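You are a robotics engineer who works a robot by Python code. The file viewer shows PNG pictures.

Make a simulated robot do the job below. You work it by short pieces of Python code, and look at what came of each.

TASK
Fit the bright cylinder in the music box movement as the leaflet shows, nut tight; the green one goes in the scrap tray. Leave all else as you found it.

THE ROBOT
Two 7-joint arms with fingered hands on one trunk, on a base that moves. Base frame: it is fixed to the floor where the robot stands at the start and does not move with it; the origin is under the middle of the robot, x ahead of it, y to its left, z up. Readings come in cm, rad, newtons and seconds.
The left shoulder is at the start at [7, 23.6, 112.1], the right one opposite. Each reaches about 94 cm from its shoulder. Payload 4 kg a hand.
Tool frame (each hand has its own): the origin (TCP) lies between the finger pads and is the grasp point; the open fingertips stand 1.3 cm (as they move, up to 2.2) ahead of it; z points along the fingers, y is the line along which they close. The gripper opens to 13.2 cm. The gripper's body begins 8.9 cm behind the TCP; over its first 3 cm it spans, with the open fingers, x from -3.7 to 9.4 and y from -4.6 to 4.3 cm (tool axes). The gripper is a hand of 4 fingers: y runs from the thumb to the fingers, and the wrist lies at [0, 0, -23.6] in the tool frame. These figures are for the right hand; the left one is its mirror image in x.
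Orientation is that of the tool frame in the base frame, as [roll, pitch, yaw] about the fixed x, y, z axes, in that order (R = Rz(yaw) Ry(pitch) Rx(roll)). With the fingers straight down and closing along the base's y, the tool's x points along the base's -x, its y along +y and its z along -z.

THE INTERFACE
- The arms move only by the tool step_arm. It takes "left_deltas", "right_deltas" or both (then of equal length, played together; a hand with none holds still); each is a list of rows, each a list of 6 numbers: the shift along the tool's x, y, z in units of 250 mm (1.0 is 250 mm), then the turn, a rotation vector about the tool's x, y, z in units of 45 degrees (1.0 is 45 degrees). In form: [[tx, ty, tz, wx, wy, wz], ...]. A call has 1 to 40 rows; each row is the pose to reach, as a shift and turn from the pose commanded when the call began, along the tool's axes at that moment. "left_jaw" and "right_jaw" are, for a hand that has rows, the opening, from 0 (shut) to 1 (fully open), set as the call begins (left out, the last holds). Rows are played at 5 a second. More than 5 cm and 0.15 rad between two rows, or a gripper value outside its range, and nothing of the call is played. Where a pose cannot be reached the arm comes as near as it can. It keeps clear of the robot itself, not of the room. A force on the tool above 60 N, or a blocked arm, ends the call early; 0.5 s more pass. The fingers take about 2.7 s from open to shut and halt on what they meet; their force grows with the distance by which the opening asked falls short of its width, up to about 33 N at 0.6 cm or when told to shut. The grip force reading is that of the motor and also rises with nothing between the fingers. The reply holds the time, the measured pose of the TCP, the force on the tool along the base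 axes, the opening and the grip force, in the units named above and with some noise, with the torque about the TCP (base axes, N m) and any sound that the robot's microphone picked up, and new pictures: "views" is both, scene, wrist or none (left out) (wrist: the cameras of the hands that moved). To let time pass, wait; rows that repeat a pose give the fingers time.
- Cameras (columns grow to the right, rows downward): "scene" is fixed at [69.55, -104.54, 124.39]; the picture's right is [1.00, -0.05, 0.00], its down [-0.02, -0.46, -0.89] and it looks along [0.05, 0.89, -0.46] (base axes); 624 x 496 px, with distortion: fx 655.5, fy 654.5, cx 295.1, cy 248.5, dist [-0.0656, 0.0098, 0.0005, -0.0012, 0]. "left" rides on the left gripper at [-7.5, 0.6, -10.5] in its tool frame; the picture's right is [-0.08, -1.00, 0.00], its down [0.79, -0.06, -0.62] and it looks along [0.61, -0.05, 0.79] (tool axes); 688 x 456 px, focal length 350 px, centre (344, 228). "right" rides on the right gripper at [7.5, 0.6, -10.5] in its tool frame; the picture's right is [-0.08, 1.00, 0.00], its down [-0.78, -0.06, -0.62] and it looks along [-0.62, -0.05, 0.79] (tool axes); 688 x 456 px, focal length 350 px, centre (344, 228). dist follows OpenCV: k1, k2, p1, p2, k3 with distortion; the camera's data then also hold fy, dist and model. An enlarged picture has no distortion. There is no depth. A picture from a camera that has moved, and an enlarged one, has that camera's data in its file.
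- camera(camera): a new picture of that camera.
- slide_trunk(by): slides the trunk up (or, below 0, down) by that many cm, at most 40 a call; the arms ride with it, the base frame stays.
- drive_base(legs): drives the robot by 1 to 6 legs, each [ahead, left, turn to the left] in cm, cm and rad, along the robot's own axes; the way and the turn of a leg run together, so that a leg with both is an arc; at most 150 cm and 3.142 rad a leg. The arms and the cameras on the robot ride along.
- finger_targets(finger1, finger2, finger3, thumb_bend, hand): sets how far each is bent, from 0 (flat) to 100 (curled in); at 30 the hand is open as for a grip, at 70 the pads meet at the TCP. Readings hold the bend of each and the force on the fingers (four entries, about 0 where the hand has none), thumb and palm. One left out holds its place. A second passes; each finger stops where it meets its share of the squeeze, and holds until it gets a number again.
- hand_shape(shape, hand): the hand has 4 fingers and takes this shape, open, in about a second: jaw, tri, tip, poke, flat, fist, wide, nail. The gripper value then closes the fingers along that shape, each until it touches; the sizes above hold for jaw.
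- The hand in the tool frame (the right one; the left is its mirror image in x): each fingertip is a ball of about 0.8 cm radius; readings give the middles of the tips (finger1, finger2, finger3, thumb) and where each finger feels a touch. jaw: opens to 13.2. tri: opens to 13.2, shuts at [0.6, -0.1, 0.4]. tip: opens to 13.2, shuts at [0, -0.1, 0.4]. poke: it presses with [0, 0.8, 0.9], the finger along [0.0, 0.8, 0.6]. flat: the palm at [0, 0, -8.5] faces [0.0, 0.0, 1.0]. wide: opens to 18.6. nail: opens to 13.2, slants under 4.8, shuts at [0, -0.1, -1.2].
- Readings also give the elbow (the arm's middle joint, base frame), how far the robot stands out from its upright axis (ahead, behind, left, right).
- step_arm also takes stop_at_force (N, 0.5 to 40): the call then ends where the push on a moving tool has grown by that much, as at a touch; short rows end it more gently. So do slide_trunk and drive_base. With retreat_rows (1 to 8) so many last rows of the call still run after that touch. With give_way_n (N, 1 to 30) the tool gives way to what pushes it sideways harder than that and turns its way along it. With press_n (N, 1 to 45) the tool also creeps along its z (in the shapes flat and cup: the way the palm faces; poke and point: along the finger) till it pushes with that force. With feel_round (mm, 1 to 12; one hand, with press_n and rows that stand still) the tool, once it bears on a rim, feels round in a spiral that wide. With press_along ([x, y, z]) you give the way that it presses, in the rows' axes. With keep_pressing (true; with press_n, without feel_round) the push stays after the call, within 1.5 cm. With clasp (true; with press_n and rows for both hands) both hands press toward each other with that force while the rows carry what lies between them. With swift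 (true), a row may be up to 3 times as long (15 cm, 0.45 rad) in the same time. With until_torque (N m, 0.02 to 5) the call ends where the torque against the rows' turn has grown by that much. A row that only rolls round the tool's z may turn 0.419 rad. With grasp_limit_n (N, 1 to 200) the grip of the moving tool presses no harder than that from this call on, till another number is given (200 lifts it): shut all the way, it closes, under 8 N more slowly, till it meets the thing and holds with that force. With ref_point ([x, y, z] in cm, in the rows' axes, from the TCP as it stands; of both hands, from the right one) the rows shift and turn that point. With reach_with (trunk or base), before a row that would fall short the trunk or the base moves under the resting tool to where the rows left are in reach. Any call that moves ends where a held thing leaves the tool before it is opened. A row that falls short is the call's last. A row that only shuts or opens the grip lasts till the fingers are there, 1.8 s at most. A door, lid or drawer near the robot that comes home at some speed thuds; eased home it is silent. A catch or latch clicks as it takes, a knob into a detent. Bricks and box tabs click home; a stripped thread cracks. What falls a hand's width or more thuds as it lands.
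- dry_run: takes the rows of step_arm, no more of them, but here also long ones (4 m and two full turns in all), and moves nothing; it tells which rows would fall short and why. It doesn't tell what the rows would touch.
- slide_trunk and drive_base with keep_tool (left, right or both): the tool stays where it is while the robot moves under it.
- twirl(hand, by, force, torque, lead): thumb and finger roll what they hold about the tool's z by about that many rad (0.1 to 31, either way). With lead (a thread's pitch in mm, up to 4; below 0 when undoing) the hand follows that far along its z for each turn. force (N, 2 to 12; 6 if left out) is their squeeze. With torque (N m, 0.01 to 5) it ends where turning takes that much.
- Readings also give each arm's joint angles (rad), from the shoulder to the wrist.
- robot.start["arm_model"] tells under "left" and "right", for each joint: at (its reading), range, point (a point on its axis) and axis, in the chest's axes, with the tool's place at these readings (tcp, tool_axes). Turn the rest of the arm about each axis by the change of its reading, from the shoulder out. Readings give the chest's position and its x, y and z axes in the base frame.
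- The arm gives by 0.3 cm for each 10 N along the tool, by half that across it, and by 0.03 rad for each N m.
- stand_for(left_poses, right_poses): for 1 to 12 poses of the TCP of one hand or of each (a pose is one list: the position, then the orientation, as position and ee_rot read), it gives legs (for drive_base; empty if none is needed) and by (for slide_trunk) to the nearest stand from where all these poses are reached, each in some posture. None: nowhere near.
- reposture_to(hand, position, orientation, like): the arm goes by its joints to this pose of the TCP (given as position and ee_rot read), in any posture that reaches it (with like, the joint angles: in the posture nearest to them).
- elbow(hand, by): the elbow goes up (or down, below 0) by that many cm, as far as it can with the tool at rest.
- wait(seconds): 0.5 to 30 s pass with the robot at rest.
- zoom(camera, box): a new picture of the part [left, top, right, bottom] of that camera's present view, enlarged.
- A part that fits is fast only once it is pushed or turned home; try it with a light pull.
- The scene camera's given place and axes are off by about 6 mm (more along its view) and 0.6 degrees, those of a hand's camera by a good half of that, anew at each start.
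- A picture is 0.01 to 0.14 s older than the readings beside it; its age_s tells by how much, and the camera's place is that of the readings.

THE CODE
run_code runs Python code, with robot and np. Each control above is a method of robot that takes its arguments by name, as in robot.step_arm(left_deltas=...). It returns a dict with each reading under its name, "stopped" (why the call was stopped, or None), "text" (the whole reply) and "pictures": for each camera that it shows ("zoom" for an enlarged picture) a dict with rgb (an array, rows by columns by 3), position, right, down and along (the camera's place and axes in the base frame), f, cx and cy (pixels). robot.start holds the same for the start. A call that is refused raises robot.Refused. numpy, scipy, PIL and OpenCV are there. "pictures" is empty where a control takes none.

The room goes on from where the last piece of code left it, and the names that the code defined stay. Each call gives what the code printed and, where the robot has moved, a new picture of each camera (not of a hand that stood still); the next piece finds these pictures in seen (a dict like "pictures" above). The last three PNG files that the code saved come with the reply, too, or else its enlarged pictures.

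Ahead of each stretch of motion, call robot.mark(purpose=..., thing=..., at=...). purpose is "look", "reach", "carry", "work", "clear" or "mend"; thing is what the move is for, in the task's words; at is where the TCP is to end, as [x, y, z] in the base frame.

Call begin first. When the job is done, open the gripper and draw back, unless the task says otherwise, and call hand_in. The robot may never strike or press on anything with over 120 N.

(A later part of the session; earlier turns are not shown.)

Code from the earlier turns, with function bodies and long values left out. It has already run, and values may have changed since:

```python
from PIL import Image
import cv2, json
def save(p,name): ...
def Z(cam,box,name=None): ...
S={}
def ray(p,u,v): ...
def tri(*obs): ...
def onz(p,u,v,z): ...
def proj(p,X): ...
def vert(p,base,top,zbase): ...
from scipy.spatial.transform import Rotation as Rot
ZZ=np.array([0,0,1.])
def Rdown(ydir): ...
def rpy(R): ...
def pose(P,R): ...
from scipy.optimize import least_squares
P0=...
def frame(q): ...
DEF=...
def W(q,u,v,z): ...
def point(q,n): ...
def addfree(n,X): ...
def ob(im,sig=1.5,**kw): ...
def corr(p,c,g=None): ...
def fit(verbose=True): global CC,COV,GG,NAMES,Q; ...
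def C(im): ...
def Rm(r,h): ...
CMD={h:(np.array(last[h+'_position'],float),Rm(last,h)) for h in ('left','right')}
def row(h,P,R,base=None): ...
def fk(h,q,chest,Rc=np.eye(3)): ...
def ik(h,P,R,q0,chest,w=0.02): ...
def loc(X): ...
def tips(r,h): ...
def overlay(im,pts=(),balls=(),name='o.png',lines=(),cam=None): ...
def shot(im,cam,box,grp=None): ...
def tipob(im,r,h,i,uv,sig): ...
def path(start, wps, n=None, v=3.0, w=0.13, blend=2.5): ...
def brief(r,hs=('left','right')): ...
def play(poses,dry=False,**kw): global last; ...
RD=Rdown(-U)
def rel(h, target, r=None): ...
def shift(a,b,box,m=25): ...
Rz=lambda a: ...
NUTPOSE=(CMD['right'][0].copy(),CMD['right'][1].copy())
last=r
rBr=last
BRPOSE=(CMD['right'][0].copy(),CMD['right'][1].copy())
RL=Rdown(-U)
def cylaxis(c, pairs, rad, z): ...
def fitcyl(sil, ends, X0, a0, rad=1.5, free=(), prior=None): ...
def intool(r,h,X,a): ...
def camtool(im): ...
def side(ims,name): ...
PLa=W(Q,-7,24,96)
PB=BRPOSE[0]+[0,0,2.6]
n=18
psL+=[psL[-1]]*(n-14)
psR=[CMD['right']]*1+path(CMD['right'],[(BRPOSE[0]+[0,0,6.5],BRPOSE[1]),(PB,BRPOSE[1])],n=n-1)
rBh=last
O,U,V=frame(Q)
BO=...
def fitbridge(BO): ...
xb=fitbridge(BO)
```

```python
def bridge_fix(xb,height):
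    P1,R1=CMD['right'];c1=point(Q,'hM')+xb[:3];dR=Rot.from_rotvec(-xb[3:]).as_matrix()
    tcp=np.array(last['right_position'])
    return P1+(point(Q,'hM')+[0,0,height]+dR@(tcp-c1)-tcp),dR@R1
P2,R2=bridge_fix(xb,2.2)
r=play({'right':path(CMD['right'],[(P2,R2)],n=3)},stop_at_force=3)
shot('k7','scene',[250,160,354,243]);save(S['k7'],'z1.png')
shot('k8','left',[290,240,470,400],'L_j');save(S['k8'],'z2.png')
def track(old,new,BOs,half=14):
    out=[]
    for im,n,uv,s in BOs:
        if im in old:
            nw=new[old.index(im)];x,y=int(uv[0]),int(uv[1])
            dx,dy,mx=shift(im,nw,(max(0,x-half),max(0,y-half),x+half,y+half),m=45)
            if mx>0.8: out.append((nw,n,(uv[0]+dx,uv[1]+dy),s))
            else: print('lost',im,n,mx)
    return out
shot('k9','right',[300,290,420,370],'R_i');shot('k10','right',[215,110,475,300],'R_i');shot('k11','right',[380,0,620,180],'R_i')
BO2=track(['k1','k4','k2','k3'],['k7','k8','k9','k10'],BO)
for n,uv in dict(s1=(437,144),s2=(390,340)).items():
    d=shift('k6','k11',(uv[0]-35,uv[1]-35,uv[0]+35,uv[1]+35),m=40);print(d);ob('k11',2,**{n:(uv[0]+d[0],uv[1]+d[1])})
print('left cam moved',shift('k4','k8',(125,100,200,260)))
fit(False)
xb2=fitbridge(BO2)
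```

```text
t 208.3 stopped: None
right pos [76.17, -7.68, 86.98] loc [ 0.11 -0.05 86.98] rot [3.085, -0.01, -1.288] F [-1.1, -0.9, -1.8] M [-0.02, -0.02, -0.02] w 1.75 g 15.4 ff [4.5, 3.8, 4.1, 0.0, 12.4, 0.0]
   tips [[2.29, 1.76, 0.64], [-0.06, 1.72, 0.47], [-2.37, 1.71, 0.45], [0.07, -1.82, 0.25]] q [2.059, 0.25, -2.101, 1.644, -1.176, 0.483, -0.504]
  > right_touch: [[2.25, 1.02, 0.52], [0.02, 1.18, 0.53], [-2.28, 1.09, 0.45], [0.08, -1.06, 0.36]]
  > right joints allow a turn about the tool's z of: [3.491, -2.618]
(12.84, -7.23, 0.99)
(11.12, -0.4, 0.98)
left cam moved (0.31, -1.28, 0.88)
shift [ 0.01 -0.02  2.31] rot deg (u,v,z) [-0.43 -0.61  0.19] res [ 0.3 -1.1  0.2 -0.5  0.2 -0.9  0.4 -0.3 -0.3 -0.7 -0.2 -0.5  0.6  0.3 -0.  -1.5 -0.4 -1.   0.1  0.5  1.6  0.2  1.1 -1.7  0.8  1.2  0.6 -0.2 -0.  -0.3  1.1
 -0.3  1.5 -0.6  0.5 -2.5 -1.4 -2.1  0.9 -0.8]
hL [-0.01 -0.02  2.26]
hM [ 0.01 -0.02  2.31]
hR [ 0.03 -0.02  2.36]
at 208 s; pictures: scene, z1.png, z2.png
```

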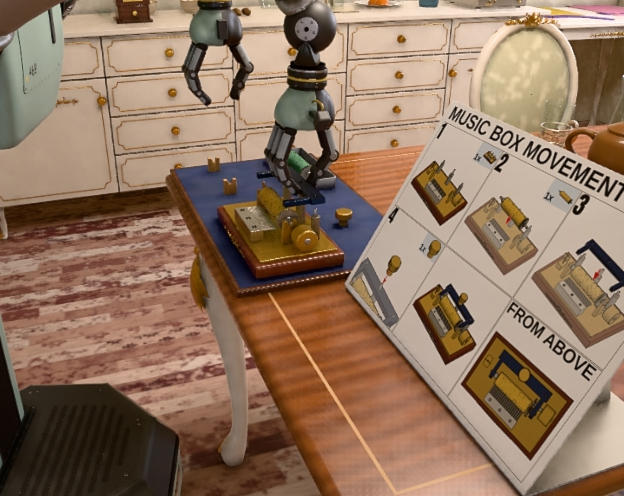

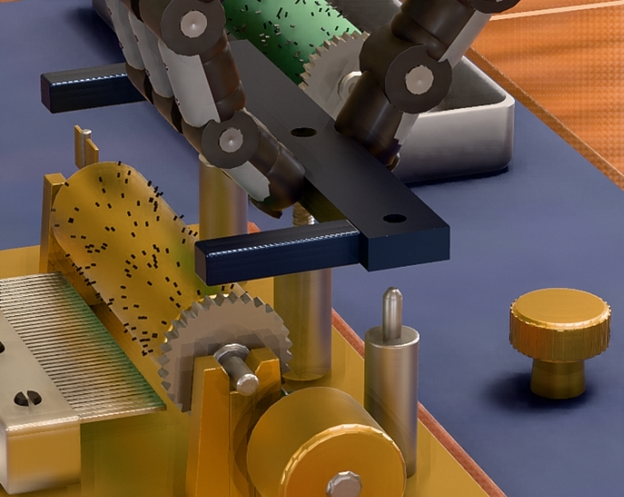

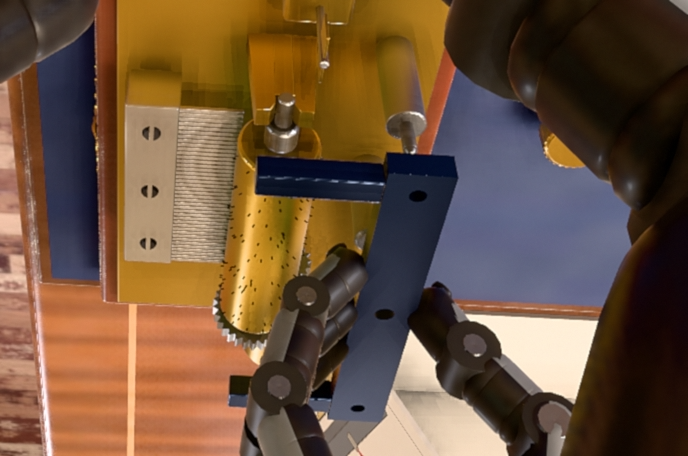

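```python
P1,R1=CMD['right']
zs=[.12,.26,.42,.62,.82,.98,1.12,1.26,1.44,1.66,1.88,2.06,2.2,2.32,2.44,2.56,2.68]
r=play({'right':[(P1-[0,0,z],R1) for z in zs]},stop_at_force=5)
shot('k12','scene',[250,168,354,251]);side(['n3','k12'],'z1.png')
shot('k13','left',[290,240,470,400],'L_j');save(S['k13'],'z2.png')
shot('k14','right',[300,290,420,370]);side(['bd0','k14'],'z3.png')
print(shift('n3','k12',(370,235,455,310)),shift('n3','k12',(185,265,260,325)),shift('n3','k12',(38,90,90,135)))
```

```text
t 212.1 stopped: stopped in row 16 (right hand): the force on the tool changed by as much as was asked; the commanded pose now lies on the row's line, as far along as the tool got
right pos [76.07, -7.68, 84.77] loc [ 0.01 -0.03 84.77] rot [3.083, -0.01, -1.288] F [0.4, -0.2, 0.3] M [0.03, 0.06, -0.03] w 1.76 g 15.1 ff [5.2, 4.0, 4.3, 0.1, 13.3, 0.1]
   tips [[2.33, 1.65, 0.48], [-0.06, 1.72, 0.47], [-2.37, 1.71, 0.45], [0.07, -1.82, 0.25]] q [2.018, 0.246, -2.112, 1.639, -1.157, 0.445, -0.501]
  > right_touch: [[2.38, 1.1, 0.41], [-0.03, 1.1, 0.53], [-2.34, 1.12, 0.55], [0.05, -0.97, 0.51]]
  > right joints allow a turn about the tool's z of: [3.491, -2.618]
  > stopped in row 16 (right hand): the force on the tool changed by as much as was asked; the commanded pose now lies on the row's line, as far along as the tool got
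(0.43, -2.26, 0.73) (1.27, -6.26, 0.75) (1.56, -3.95, 0.76)
at 212 s; pictures: scene, right, z1.png, z2.png, z3.png
```

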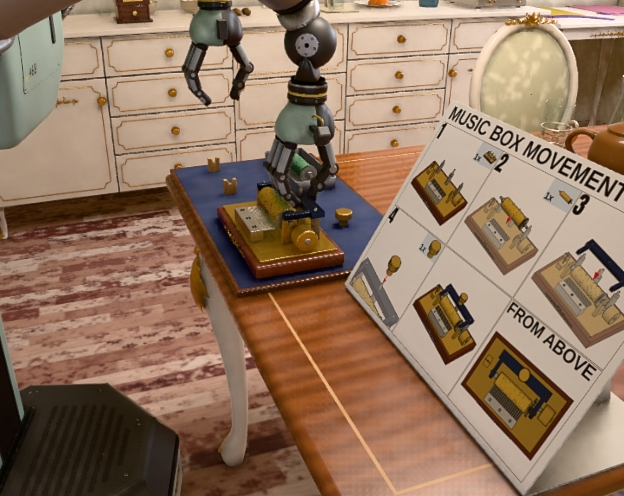

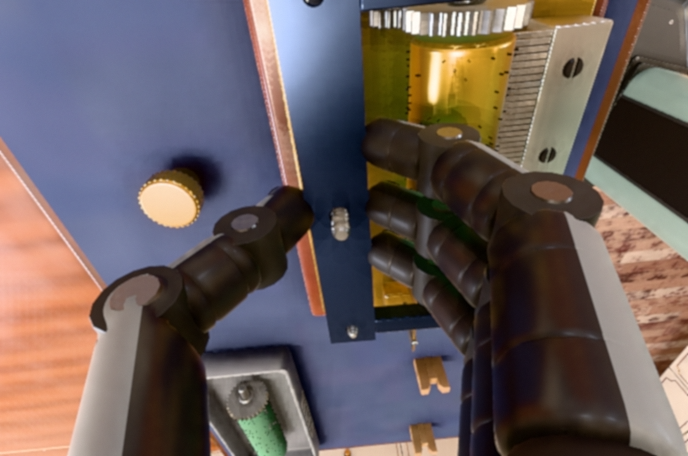

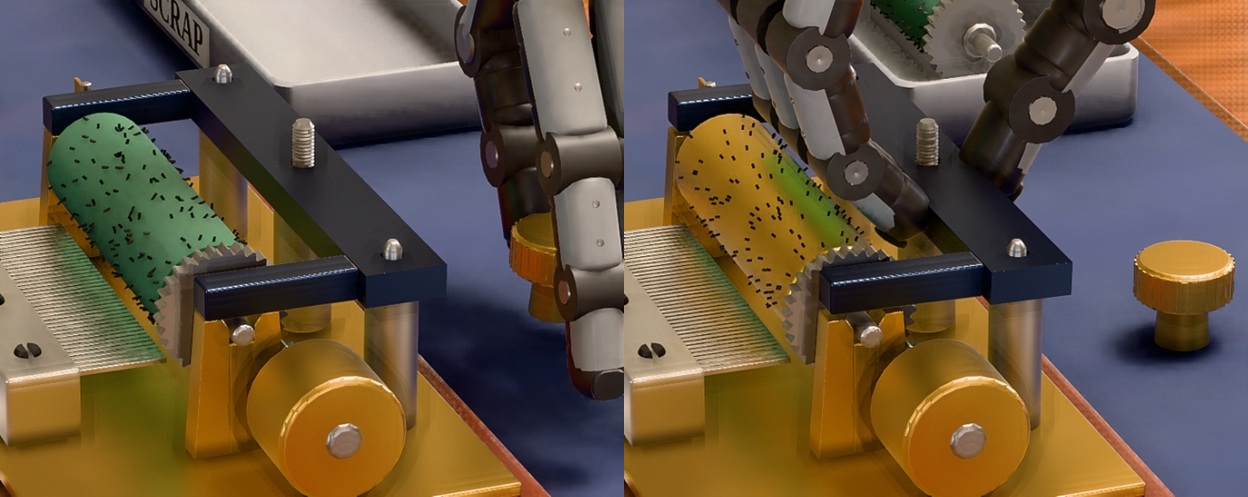

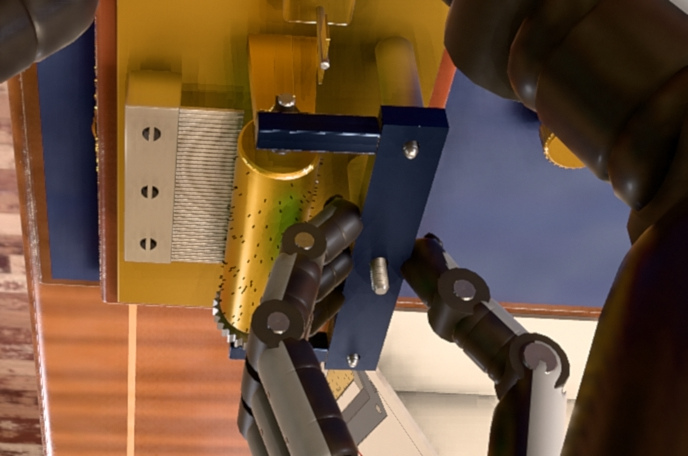

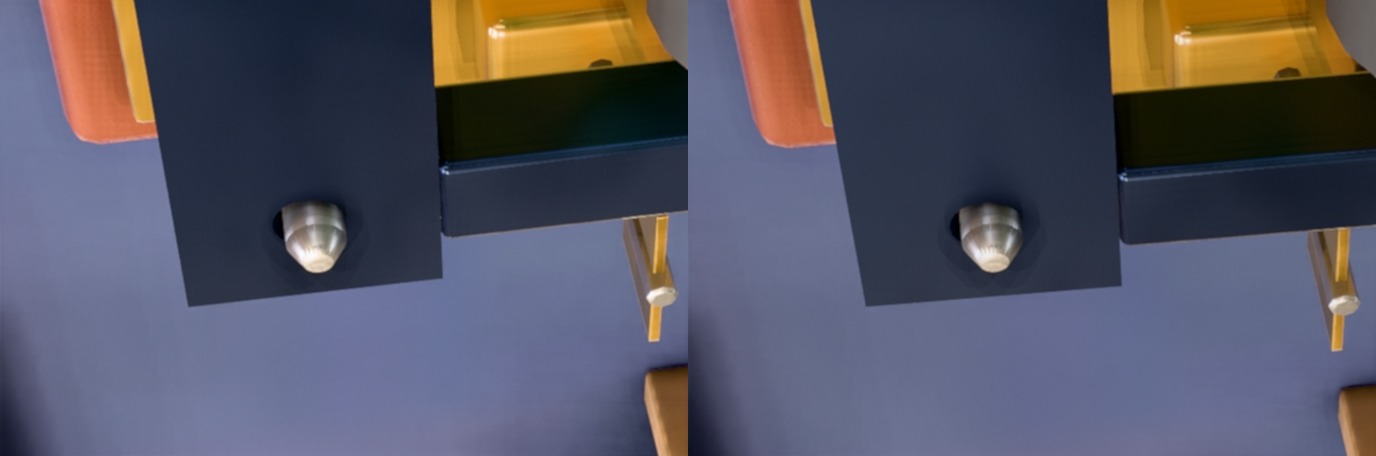

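```python
P1,R1=CMD['right']
robot.mark(purpose='clear',thing='bridge',at=(P1+[0,0,3]).tolist())
r=play({'right':[(P1+0.1*U,R1),(P1+0.2*U,R1)]+[(P1+0.2*U+[0,0,z],R1) for z in (.3,1.0,1.9,2.8)]},right_jaw=2.8/13.2)
shot('k15','scene',[250,168,354,251]);side(['n3','k15'],'z1.png')
print(shift('n3','k15',(370,235,455,310)),shift('n3','k15',(185,265,260,325)),shift('n3','k15',(38,90,90,135)))
RNv=Rdown(-V);nm=point(Q,'nutm');print(loc(nm),loc(NUTPOSE[0]))
PNg=np.r_[nm[:2],79.55]-0.1*V
robot.mark(purpose='reach',thing='nut',at=PNg.tolist())
ps=path(CMD['right'],[(W(Q,2,0.5,89.5),Rz(0.25)@RD),(np.r_[PNg[:2],89.0],RNv)],v=2.4,w=0.14,blend=2.0)
r=play({'right':ps})
r=robot.hand_shape(shape='tip',hand='right');last=r
r=play({'right':path(CMD['right'],[(PNg+[0,0,2.4],RNv)],n=11)},right_jaw=4.2/13.2)
shot('m0','right',None,'R_j');shot('m1','right',[230,110,460,290],'R_j');save(S['m1'],'z2.png')
shot('m2','scene',[290,170,394,253]);save(S['m2'],'z3.png')
```

```text
t 213.7 stopped: None
right pos [76.17, -7.64, 87.46] loc [ 0.12 -0.02 87.46] rot [3.085, -0.01, -1.288] F [0.2, -0.6, 0.0] M [-0.02, -0.04, -0.02] w 2.67 g 0.1 ff [0.1, 0.2, 0.0, 0.0, 0.0, 0.0]
   tips [[2.27, 2.2, 0.63], [0.01, 2.21, 0.41], [-2.33, 2.22, 0.48], [-0.03, -2.26, 0.41]] q [2.061, 0.25, -2.091, 1.635, -1.192, 0.489, -0.515]
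  > right joints allow a turn about the tool's z of: [3.491, -2.618]
(0.24, -1.17, 0.8) (1.93, -6.66, 0.73) (1.42, -5.55, 0.69)
[ 8.5   1.84 79.53] [ 8.47  1.88 79.5 ]
t 217.4 stopped: None
right pos [83.78, -3.51, 88.97] loc [ 8.58  1.8  88.97] rot [3.139, 0.003, 0.283] F [0.6, 0.2, 0.1] M [-0.04, 0.01, 0.02] w 2.67 g 0.2 ff [0.0, 0.0, 0.1, 0.0, 0.1, 0.0]
   tips [[2.27, 2.2, 0.63], [0.01, 2.21, 0.41], [-2.33, 2.22, 0.48], [-0.03, -2.26, 0.41]] q [2.089, 0.03, -2.257, 1.302, -1.054, 0.667, -2.157]
  > right joints allow a turn about the tool's z of: [5.411, -1.047]
t 221.0 stopped: None
right pos [83.78, -3.54, 81.94] loc [ 8.57  1.77 81.94] rot [3.139, 0.004, 0.283] F [0.1, -0.7, -0.4] M [0.02, 0.01, -0.06] w 4.21 g 0.1 ff [0.0, 0.0, 0.0, 0.1, 0.0, 0.0]
   tips [[2.28, 10.08, -0.99], [0.02, 2.86, 0.46], [-2.31, 10.03, -1.05], [-0.01, -3.03, 0.35]] q [1.936, 0.04, -2.231, 1.279, -1.045, 0.525, -2.164]
  > right joints allow a turn about the tool's z of: [5.411, -1.047]
at 221 s; pictures: scene, right, z1.png, z2.png, z3.png
```

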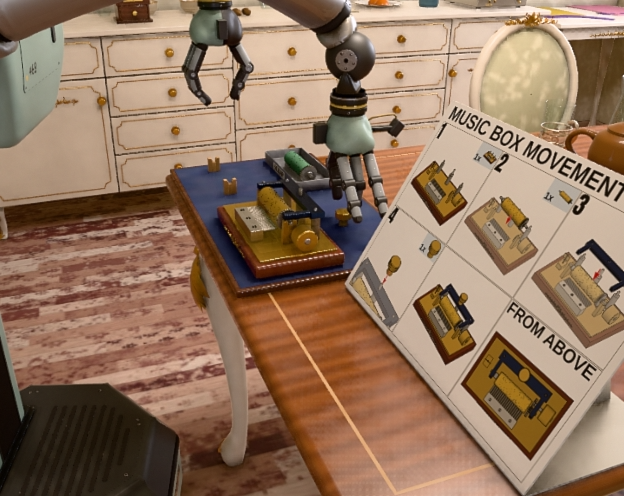

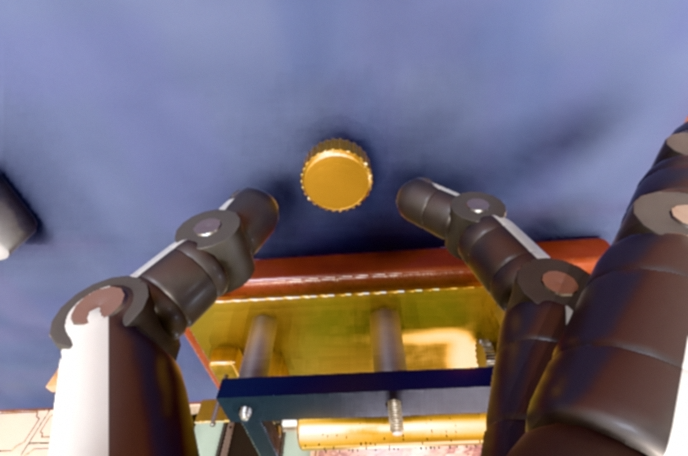

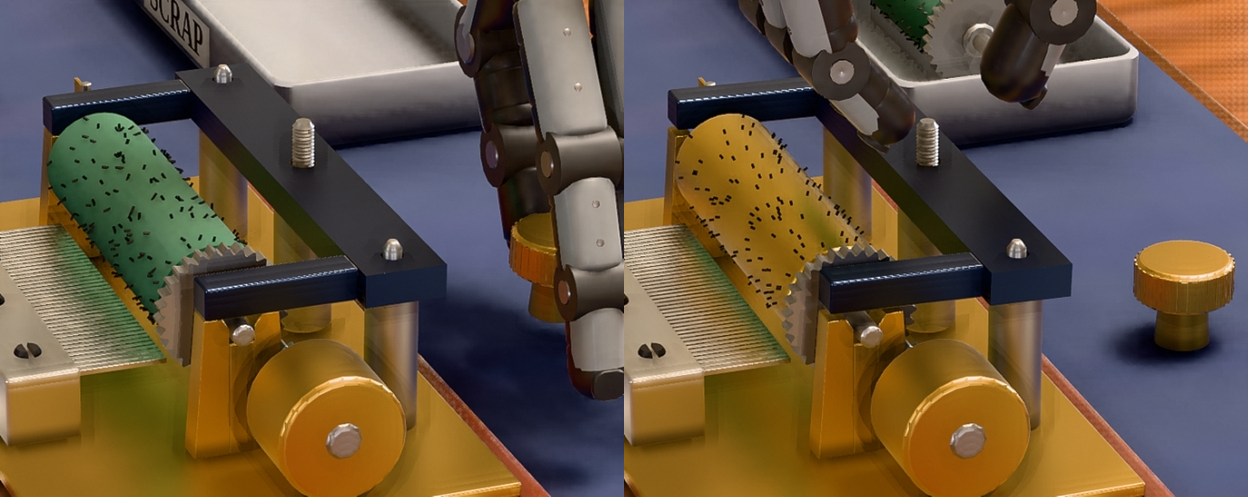

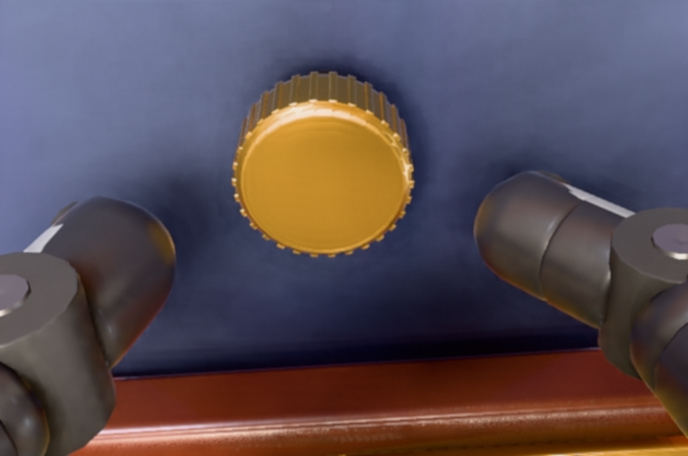

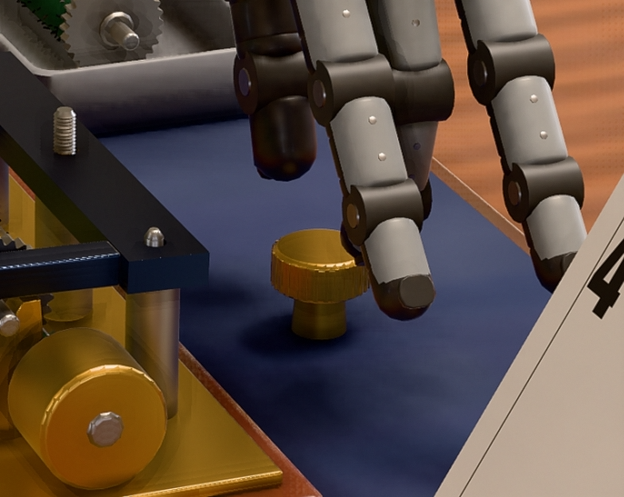

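```python
shot('q0','scene',[272,200,332,248]);save(S['q0'],'z1.png')
shot('q1','left',[330,255,430,325],'L_j');save(S['q1'],'z2.png')
shot('q2','right',[190,300,510,456],'R_j');save(S['q2'],'z3.png')
```

```text
at 221 s; pictures: z1.png, z2.png, z3.png
```

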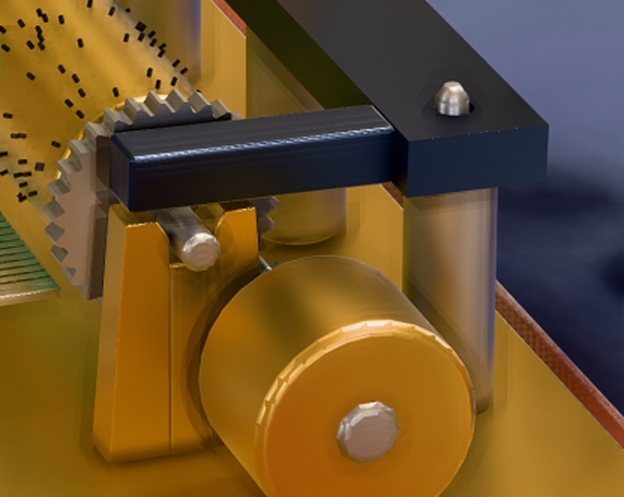

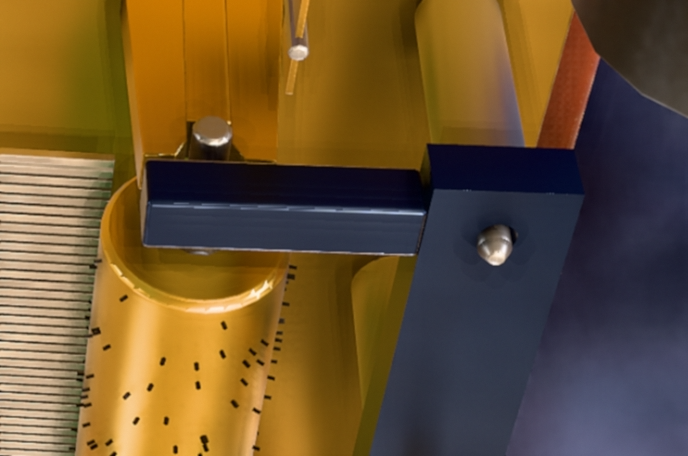

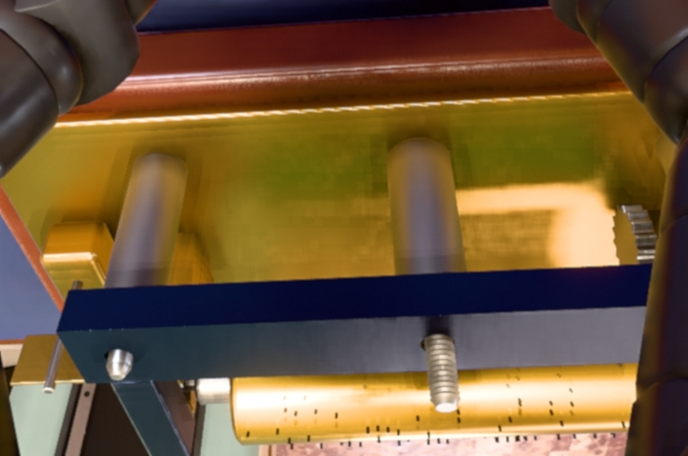

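```python
shot('q3','scene',[250,168,354,251])
def crop(im,b,k=3): 
    a=np.asarray(S[im]['rgb']).astype(np.uint8)[b[1]:b[3],b[0]:b[2]];return cv2.resize(a,None,fx=k,fy=k,interpolation=cv2.INTER_CUBIC)
Image.fromarray(np.vstack([crop('n3',(170,225,460,365),4),crop('q3',(170,225,460,365),4)])).save('z1.png')
Image.fromarray(np.vstack([crop('n3',(25,55,315,175),4),crop('q3',(25,55,315,175),4)])).save('z2.png')
for b in [(425,255,455,305),(350,260,385,312),(185,268,230,318),(38,90,70,128),(170,62,200,90),(380,232,405,262),(228,320,258,348)]: print(b,shift('n3','q3',b,m=12))
```

```text
(425, 255, 455, 305) (1.19, -1.09, 0.99)
(350, 260, 385, 312) (0.92, -2.95, 0.91)
(185, 268, 230, 318) (1.74, -7.11, 0.84)
(38, 90, 70, 128) (0.88, -6.13, 0.96)
(170, 62, 200, 90) (-3.42, -2.04, 0.82)
(380, 232, 405, 262) (0.05, -0.4, 0.95)
(228, 320, 258, 348) (3.82, 0.91, 0.87)
at 221 s; pictures: z1.png, z2.png
```

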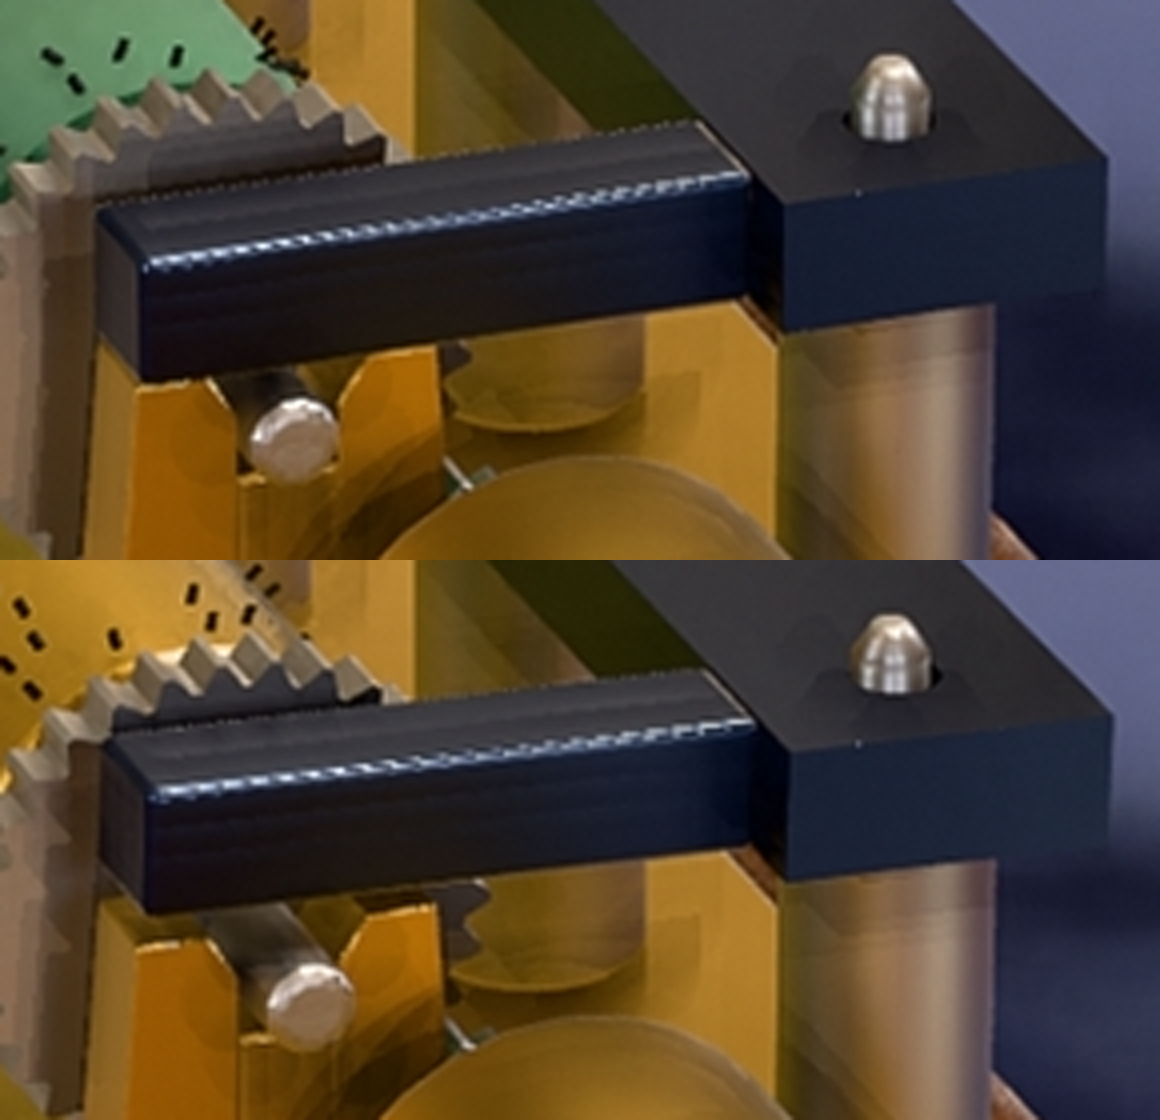

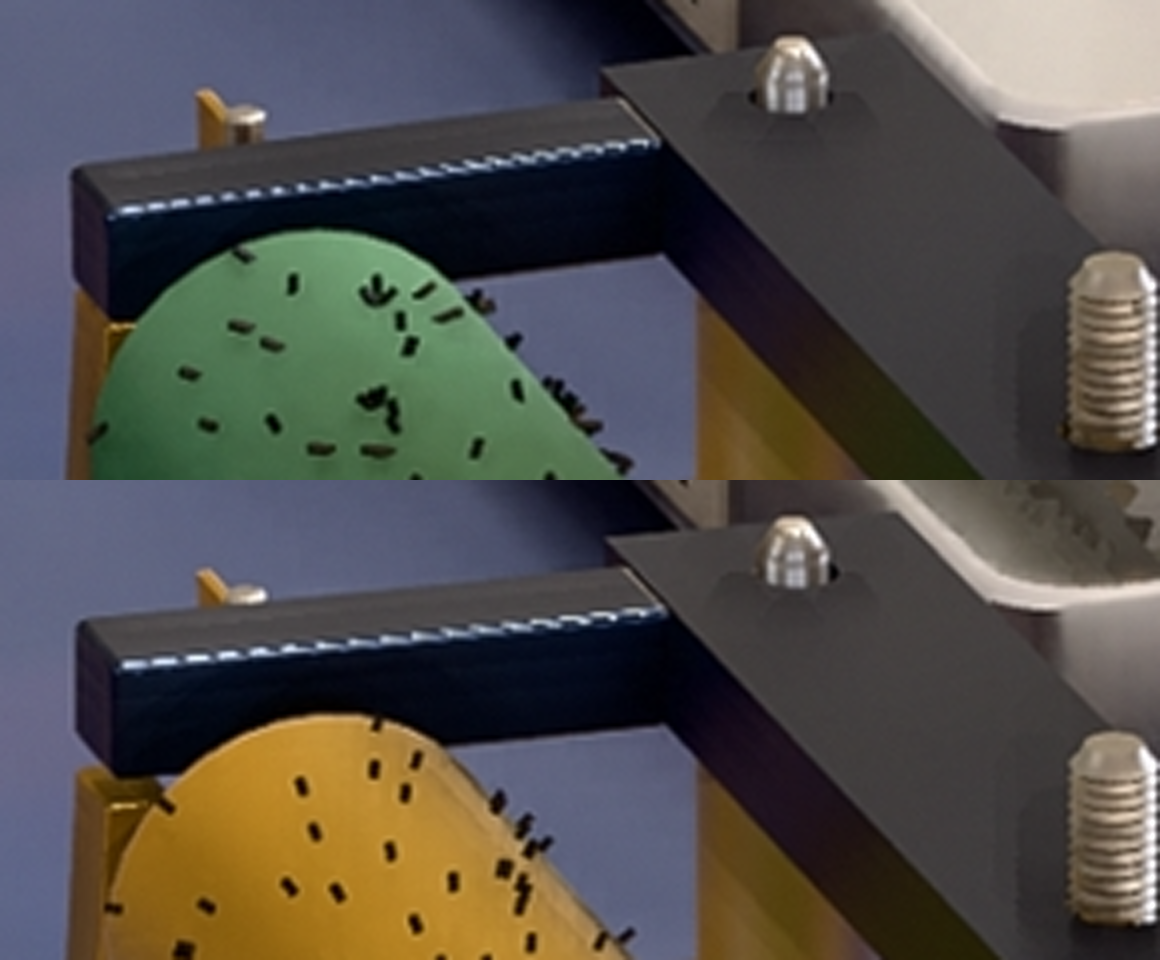

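```python
NUTHOVER=CMD['right'];rNh=last
P1,R1=CMD['right']
PM=W(Q,Q['uc'],-5.3,87.0)
robot.mark(purpose='mend',thing='bright cylinder under the bridge',at=(PM-[0,0,1.2]).tolist())
ps=path(CMD['right'],[(np.r_[P1[:2],89.5],RNv),(PM+[0,0,2.2],RNv),(PM,RNv)],v=2.6,blend=2.2)
print(len(ps),[loc(p[0]) for p in ps[:9]])
r=play({'right':ps},right_jaw=1.0)
shot('w0','right',None,'R_k');shot('w1','right',[270,100,420,200],'R_k');save(S['w1'],'z1.png')
shot('w2','scene',[240,160,344,243]);save(S['w2'],'z2.png')
```

```text
15 [array([ 8.5 ,  1.74, 82.26]), array([ 8.5 ,  1.74, 83.13]), array([ 8.5 ,  1.74, 84.48]), array([ 8.5 ,  1.74, 86.21]), array([ 8.37,  1.67, 88.1 ]), array([ 7.43,  1.15, 89.26]), array([ 5.53,  0.1 , 89.43]), array([ 3.41, -1.07, 89.38]), array([ 1.32, -2.22, 89.33])]
t 224.3 stopped: None
right pos [73.5, -14.01, 87.08] loc [-4.24 -5.38 87.08] rot [3.14, 0.002, 0.283] F [-0.2, 0.4, -0.1] M [0.0, 0.0, -0.05] w 13.07 g 0.0 ff [0.0, 0.0, 0.0, 0.0, 0.1, 0.0]
   tips [[2.28, 10.08, -0.99], [-0.02, 7.4, 0.43], [-2.31, 10.03, -1.05], [-0.08, -7.61, 0.34]] q [2.14, 0.456, -2.164, 1.892, -1.112, 0.38, -2.053]
  > right joints allow a turn about the tool's z of: [5.061, -1.047]
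at 224 s; pictures: scene, right, z1.png, z2.png
```

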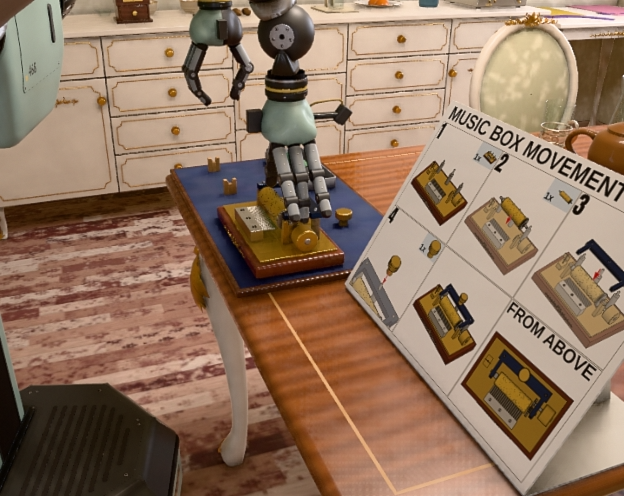

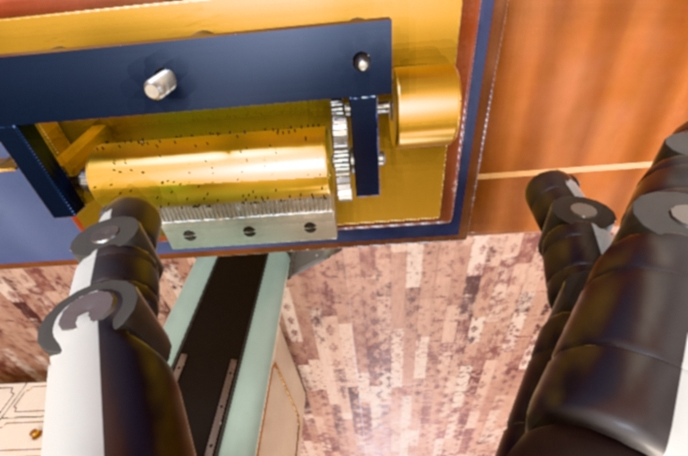

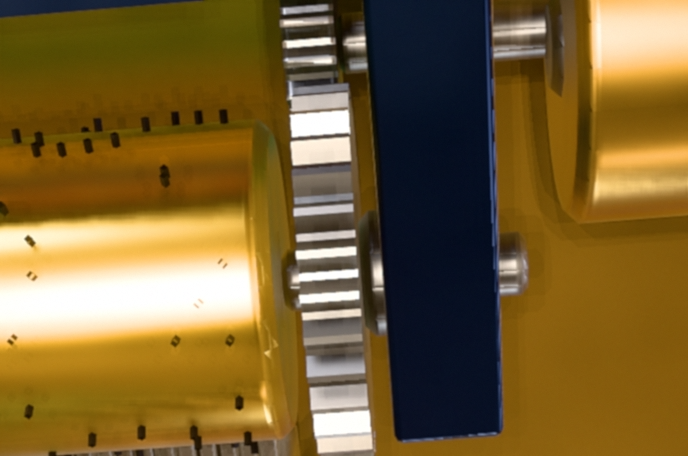

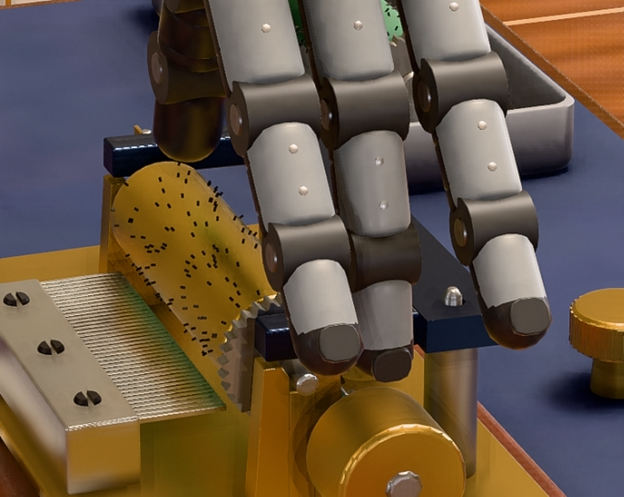

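```python
P1,R1=CMD['right']
r=play({'right':[(P1+0.06*U-[0,0,z],R1) for z in (.25,.55,.85,1.05,1.2,1.32,1.42,1.5)]},stop_at_force=2.5)
shot('w3','right',[270,120,420,220],'R_l');save(S['w3'],'z1.png')
shot('w4','scene',[250,168,354,251]);save(S['w4'],'z2.png')
print(shift('n3','w4',(38,90,70,128),m=12))
```

```text
t 226.2 stopped: stopped in row 7 (right hand): the force on the tool changed by as much as was asked; the commanded pose now lies on the row's line, as far along as the tool got
right pos [73.59, -14.08, 86.04] loc [-4.18 -5.47 86.04] rot [-3.14, 0.002, 0.282] F [0.2, -0.1, 1.6] M [0.09, 0.02, -0.05] w 13.07 g 0.0 ff [0.0, 0.0, 0.0, 0.0, 1.0, 0.0]
   tips [[2.28, 10.08, -0.99], [-0.02, 7.4, 0.43], [-2.31, 10.03, -1.05], [-0.08, -7.61, 0.34]] q [2.117, 0.456, -2.171, 1.887, -1.1, 0.36, -2.054]
  > right_touch: [-, -, -, [-0.09, -7.58, 1.27]]
  > right joints allow a turn about the tool's z of: [5.061, -1.047]
  > stopped in row 7 (right hand): the force on the tool changed by as much as was asked; the commanded pose now lies on the row's line, as far along as the tool got
(0.82, -6.18, 0.95)
at 226 s; pictures: scene, right, z1.png, z2.png
```

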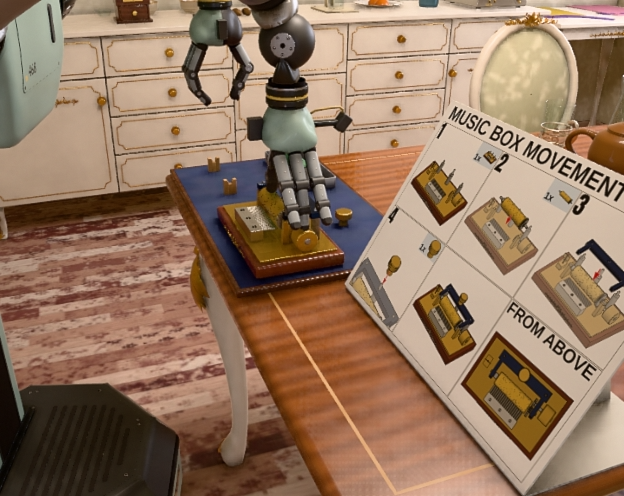

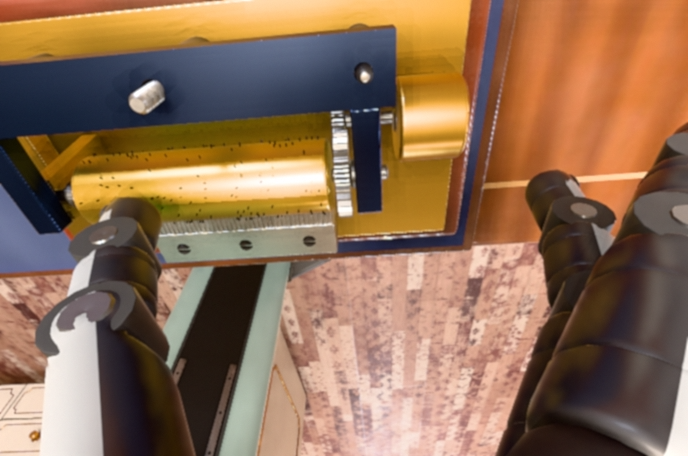

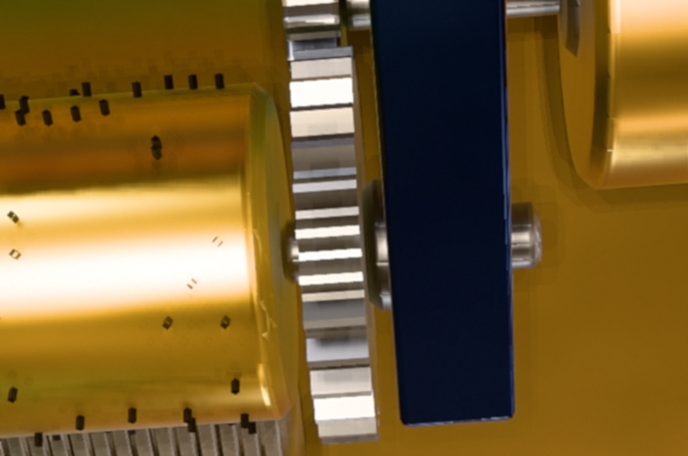

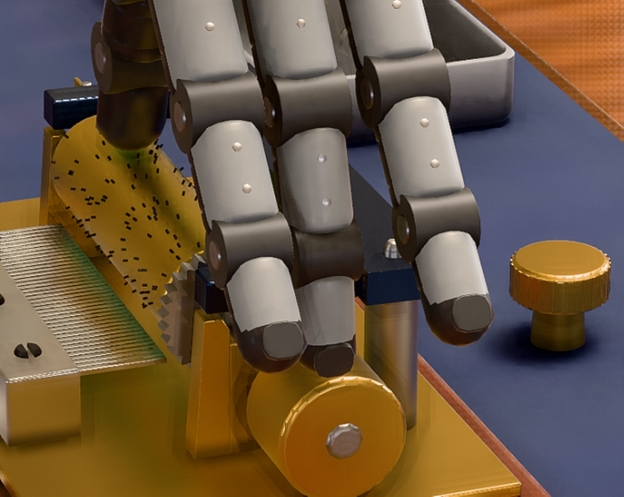

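```python
P1,R1=CMD['right']
r=play({'right':[(P1-[0,0,0.07]+V*d,R1) for d in (0,.05,.10,.15,.20,.25)]})
shot('w5','right',[270,120,420,220],'R_m');side(['w3','w5'],'z1.png')
shot('w6','scene',[250,168,354,251]);save(S['w6'],'z2.png')
print(shift('n3','w6',(38,90,70,128),m=12))
```

```text
t 227.5 stopped: None
right pos [73.52, -13.9, 85.94] loc [-4.19 -5.28 85.94] rot [-3.14, 0.002, 0.282] F [-0.1, -1.2, 1.9] M [0.17, 0.01, -0.01] w 13.02 g 0.1 ff [0.0, 0.0, 0.0, 0.1, 2.1, 0.0]
   tips [[2.28, 10.08, -0.99], [-0.02, 7.4, 0.43], [-2.31, 10.03, -1.05], [0.0, -7.49, 0.46]] q [2.115, 0.454, -2.168, 1.888, -1.1, 0.358, -2.049]
  > right_touch: [-, -, -, [-0.1, -7.51, 1.19]]
  > right joints allow a turn about the tool's z of: [5.061, -1.047]
(0.72, -6.33, 0.94)
at 228 s; pictures: scene, z1.png, z2.png
```

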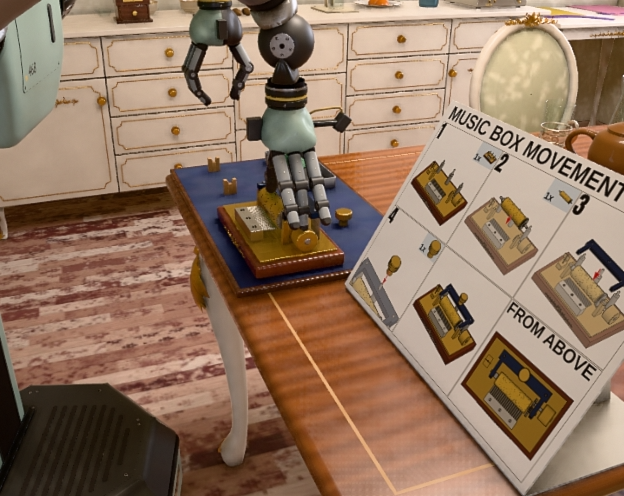

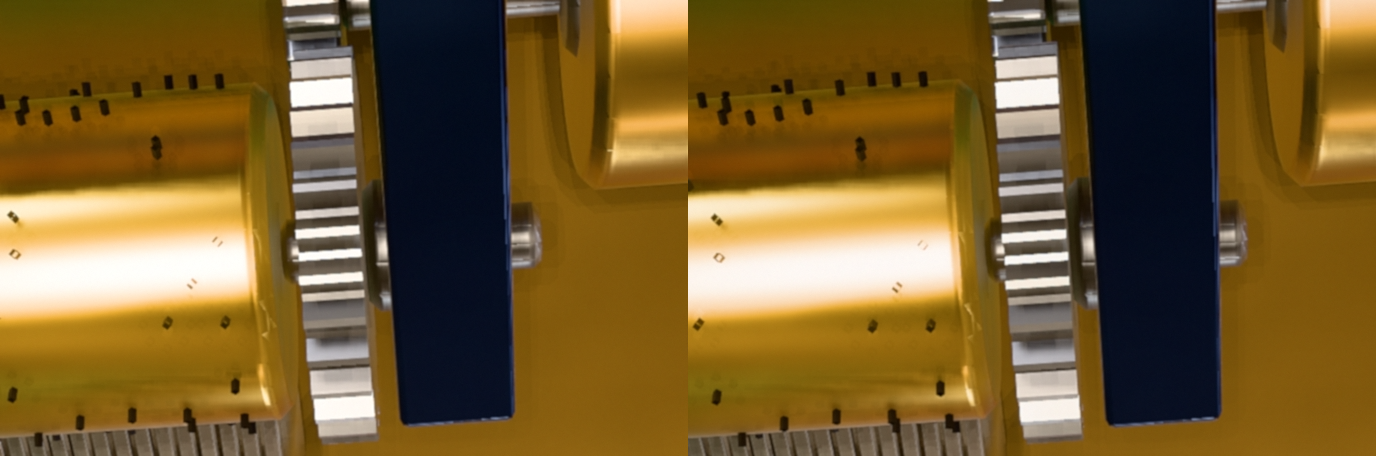

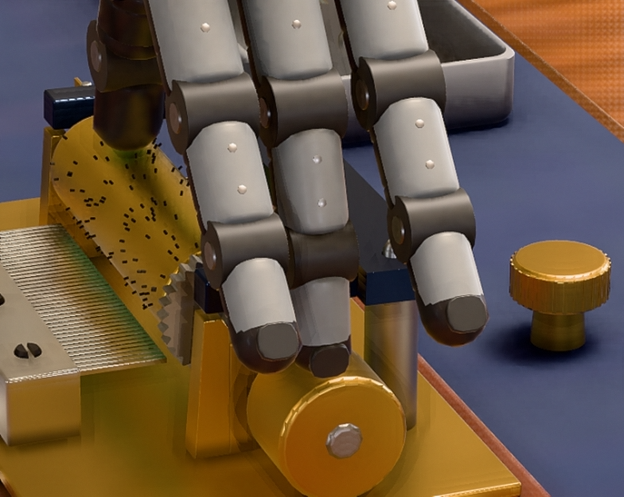

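```python
P1,R1=CMD['right']
r=play({'right':[(P1-[0,0,0.02]+V*d,R1) for d in (.05,.10,.15,.20,.25,.30)]})
shot('w7','right',[270,120,420,220],'R_n');side(['w3','w7'],'z1.png')
shot('w8','scene',[250,168,354,251]);save(S['w8'],'z2.png')
print(shift('n3','w8',(38,90,70,128),m=12),shift('w3','w7',(270,150,365,330),m=90),shift('w3','w7',(540,100,680,220),m=90))
```

```text
t 228.8 stopped: None
right pos [73.34, -13.51, 85.89] loc [-4.25 -4.85 85.89] rot [-3.138, 0.002, 0.282] F [0.3, -0.5, 2.5] M [0.2, 0.06, -0.02] w 13.07 g 0.0 ff [0.1, 0.0, 0.0, 0.1, 2.3, 0.0]
   tips [[2.28, 10.08, -0.99], [-0.02, 7.4, 0.43], [-2.31, 10.03, -1.05], [0.01, -7.58, 0.33]] q [2.114, 0.447, -2.164, 1.887, -1.1, 0.36, -2.044]
  > right_touch: [-, -, -, [-0.07, -7.58, 1.2]]
  > right joints allow a turn about the tool's z of: [5.061, -1.047]
(0.69, -6.28, 0.94) (57.15, 4.19, 0.96) (-42.6, 86.32, 0.56)
at 229 s; pictures: scene, right, z1.png, z2.png
```

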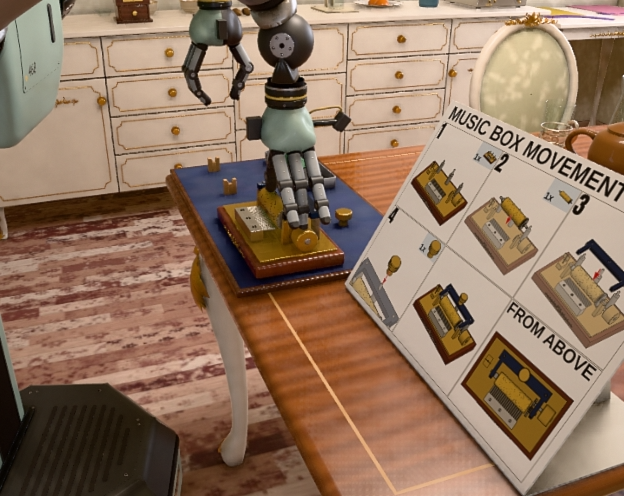

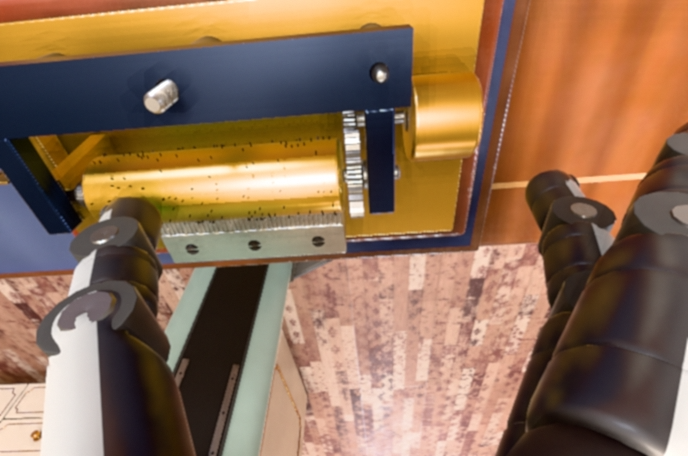

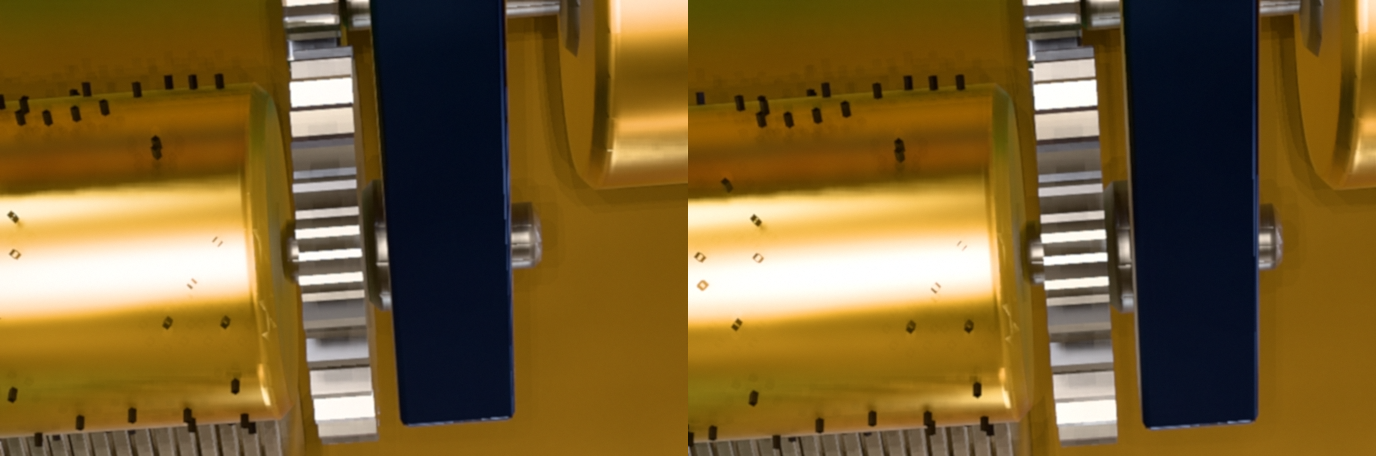

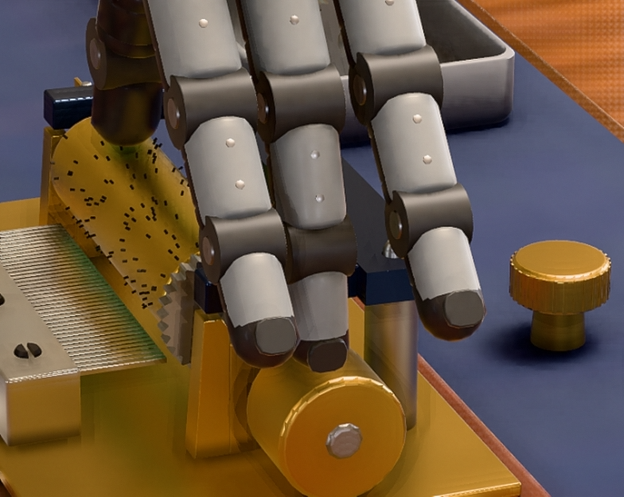

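```python
ob('w0',1,stud=(154,91),s1=(310,227),s2=(250,231),s3=(190,235),dR=(364,65))
shot('w9','right',None,'R_n');ob('w9',1,stud=(153,102),s1=(319,242),s2=(255,245),s3=(193,249),dR=(382,76))
fit(False);O,U,V=frame(Q)
c=C('w7')
def ptat(c,uv,uu):
    o,d=ray(c,*uv);return loc(o+d*((uu-loc(o)[0])/(d@U)))
print('gear outer, inner',ptat(c,(423,330),Q['uc']),ptat(c,(360,330),Q['uc']))
print('collar end',loc(onz(c,445,305,Q['zc'])),'axle end',loc(onz(c,594,238,Q['zc'])))
print('arm top',loc(onz(c,452,330,84.55)),loc(onz(c,568,330,84.55)))
print('gear outline',[np.linalg.norm(np.cross(W(Q,Q['uc'],0,Q['zc'])-ray(c,*uv)[0],V)@ray(c,*uv)[1]/np.linalg.norm(np.cross(V,ray(c,*uv)[1]))) for uv in [(378,50),(398,443)]])
print([loc(t) for t in tips(last,'right')])
```

```text
gear outer, inner [-4.24 -5.83 84.41] [-4.24 -5.3  84.35]
collar end [-4.81 -6.05 83.11] axle end [-4.22 -7.4  83.11]
arm top [-4.17 -6.06 84.55] [-4.25 -7.01 84.55]
gear outline [np.float64(1.7666480299463867), np.float64(1.6944055522403922)]
[array([ -1.99, -14.92,  86.84]), array([ -4.28, -12.23,  85.43]), array([ -6.58, -14.85,  86.91]), array([-4.21,  2.75, 85.59])]
at 229 s; pictures: none, as the robot has not moved
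```

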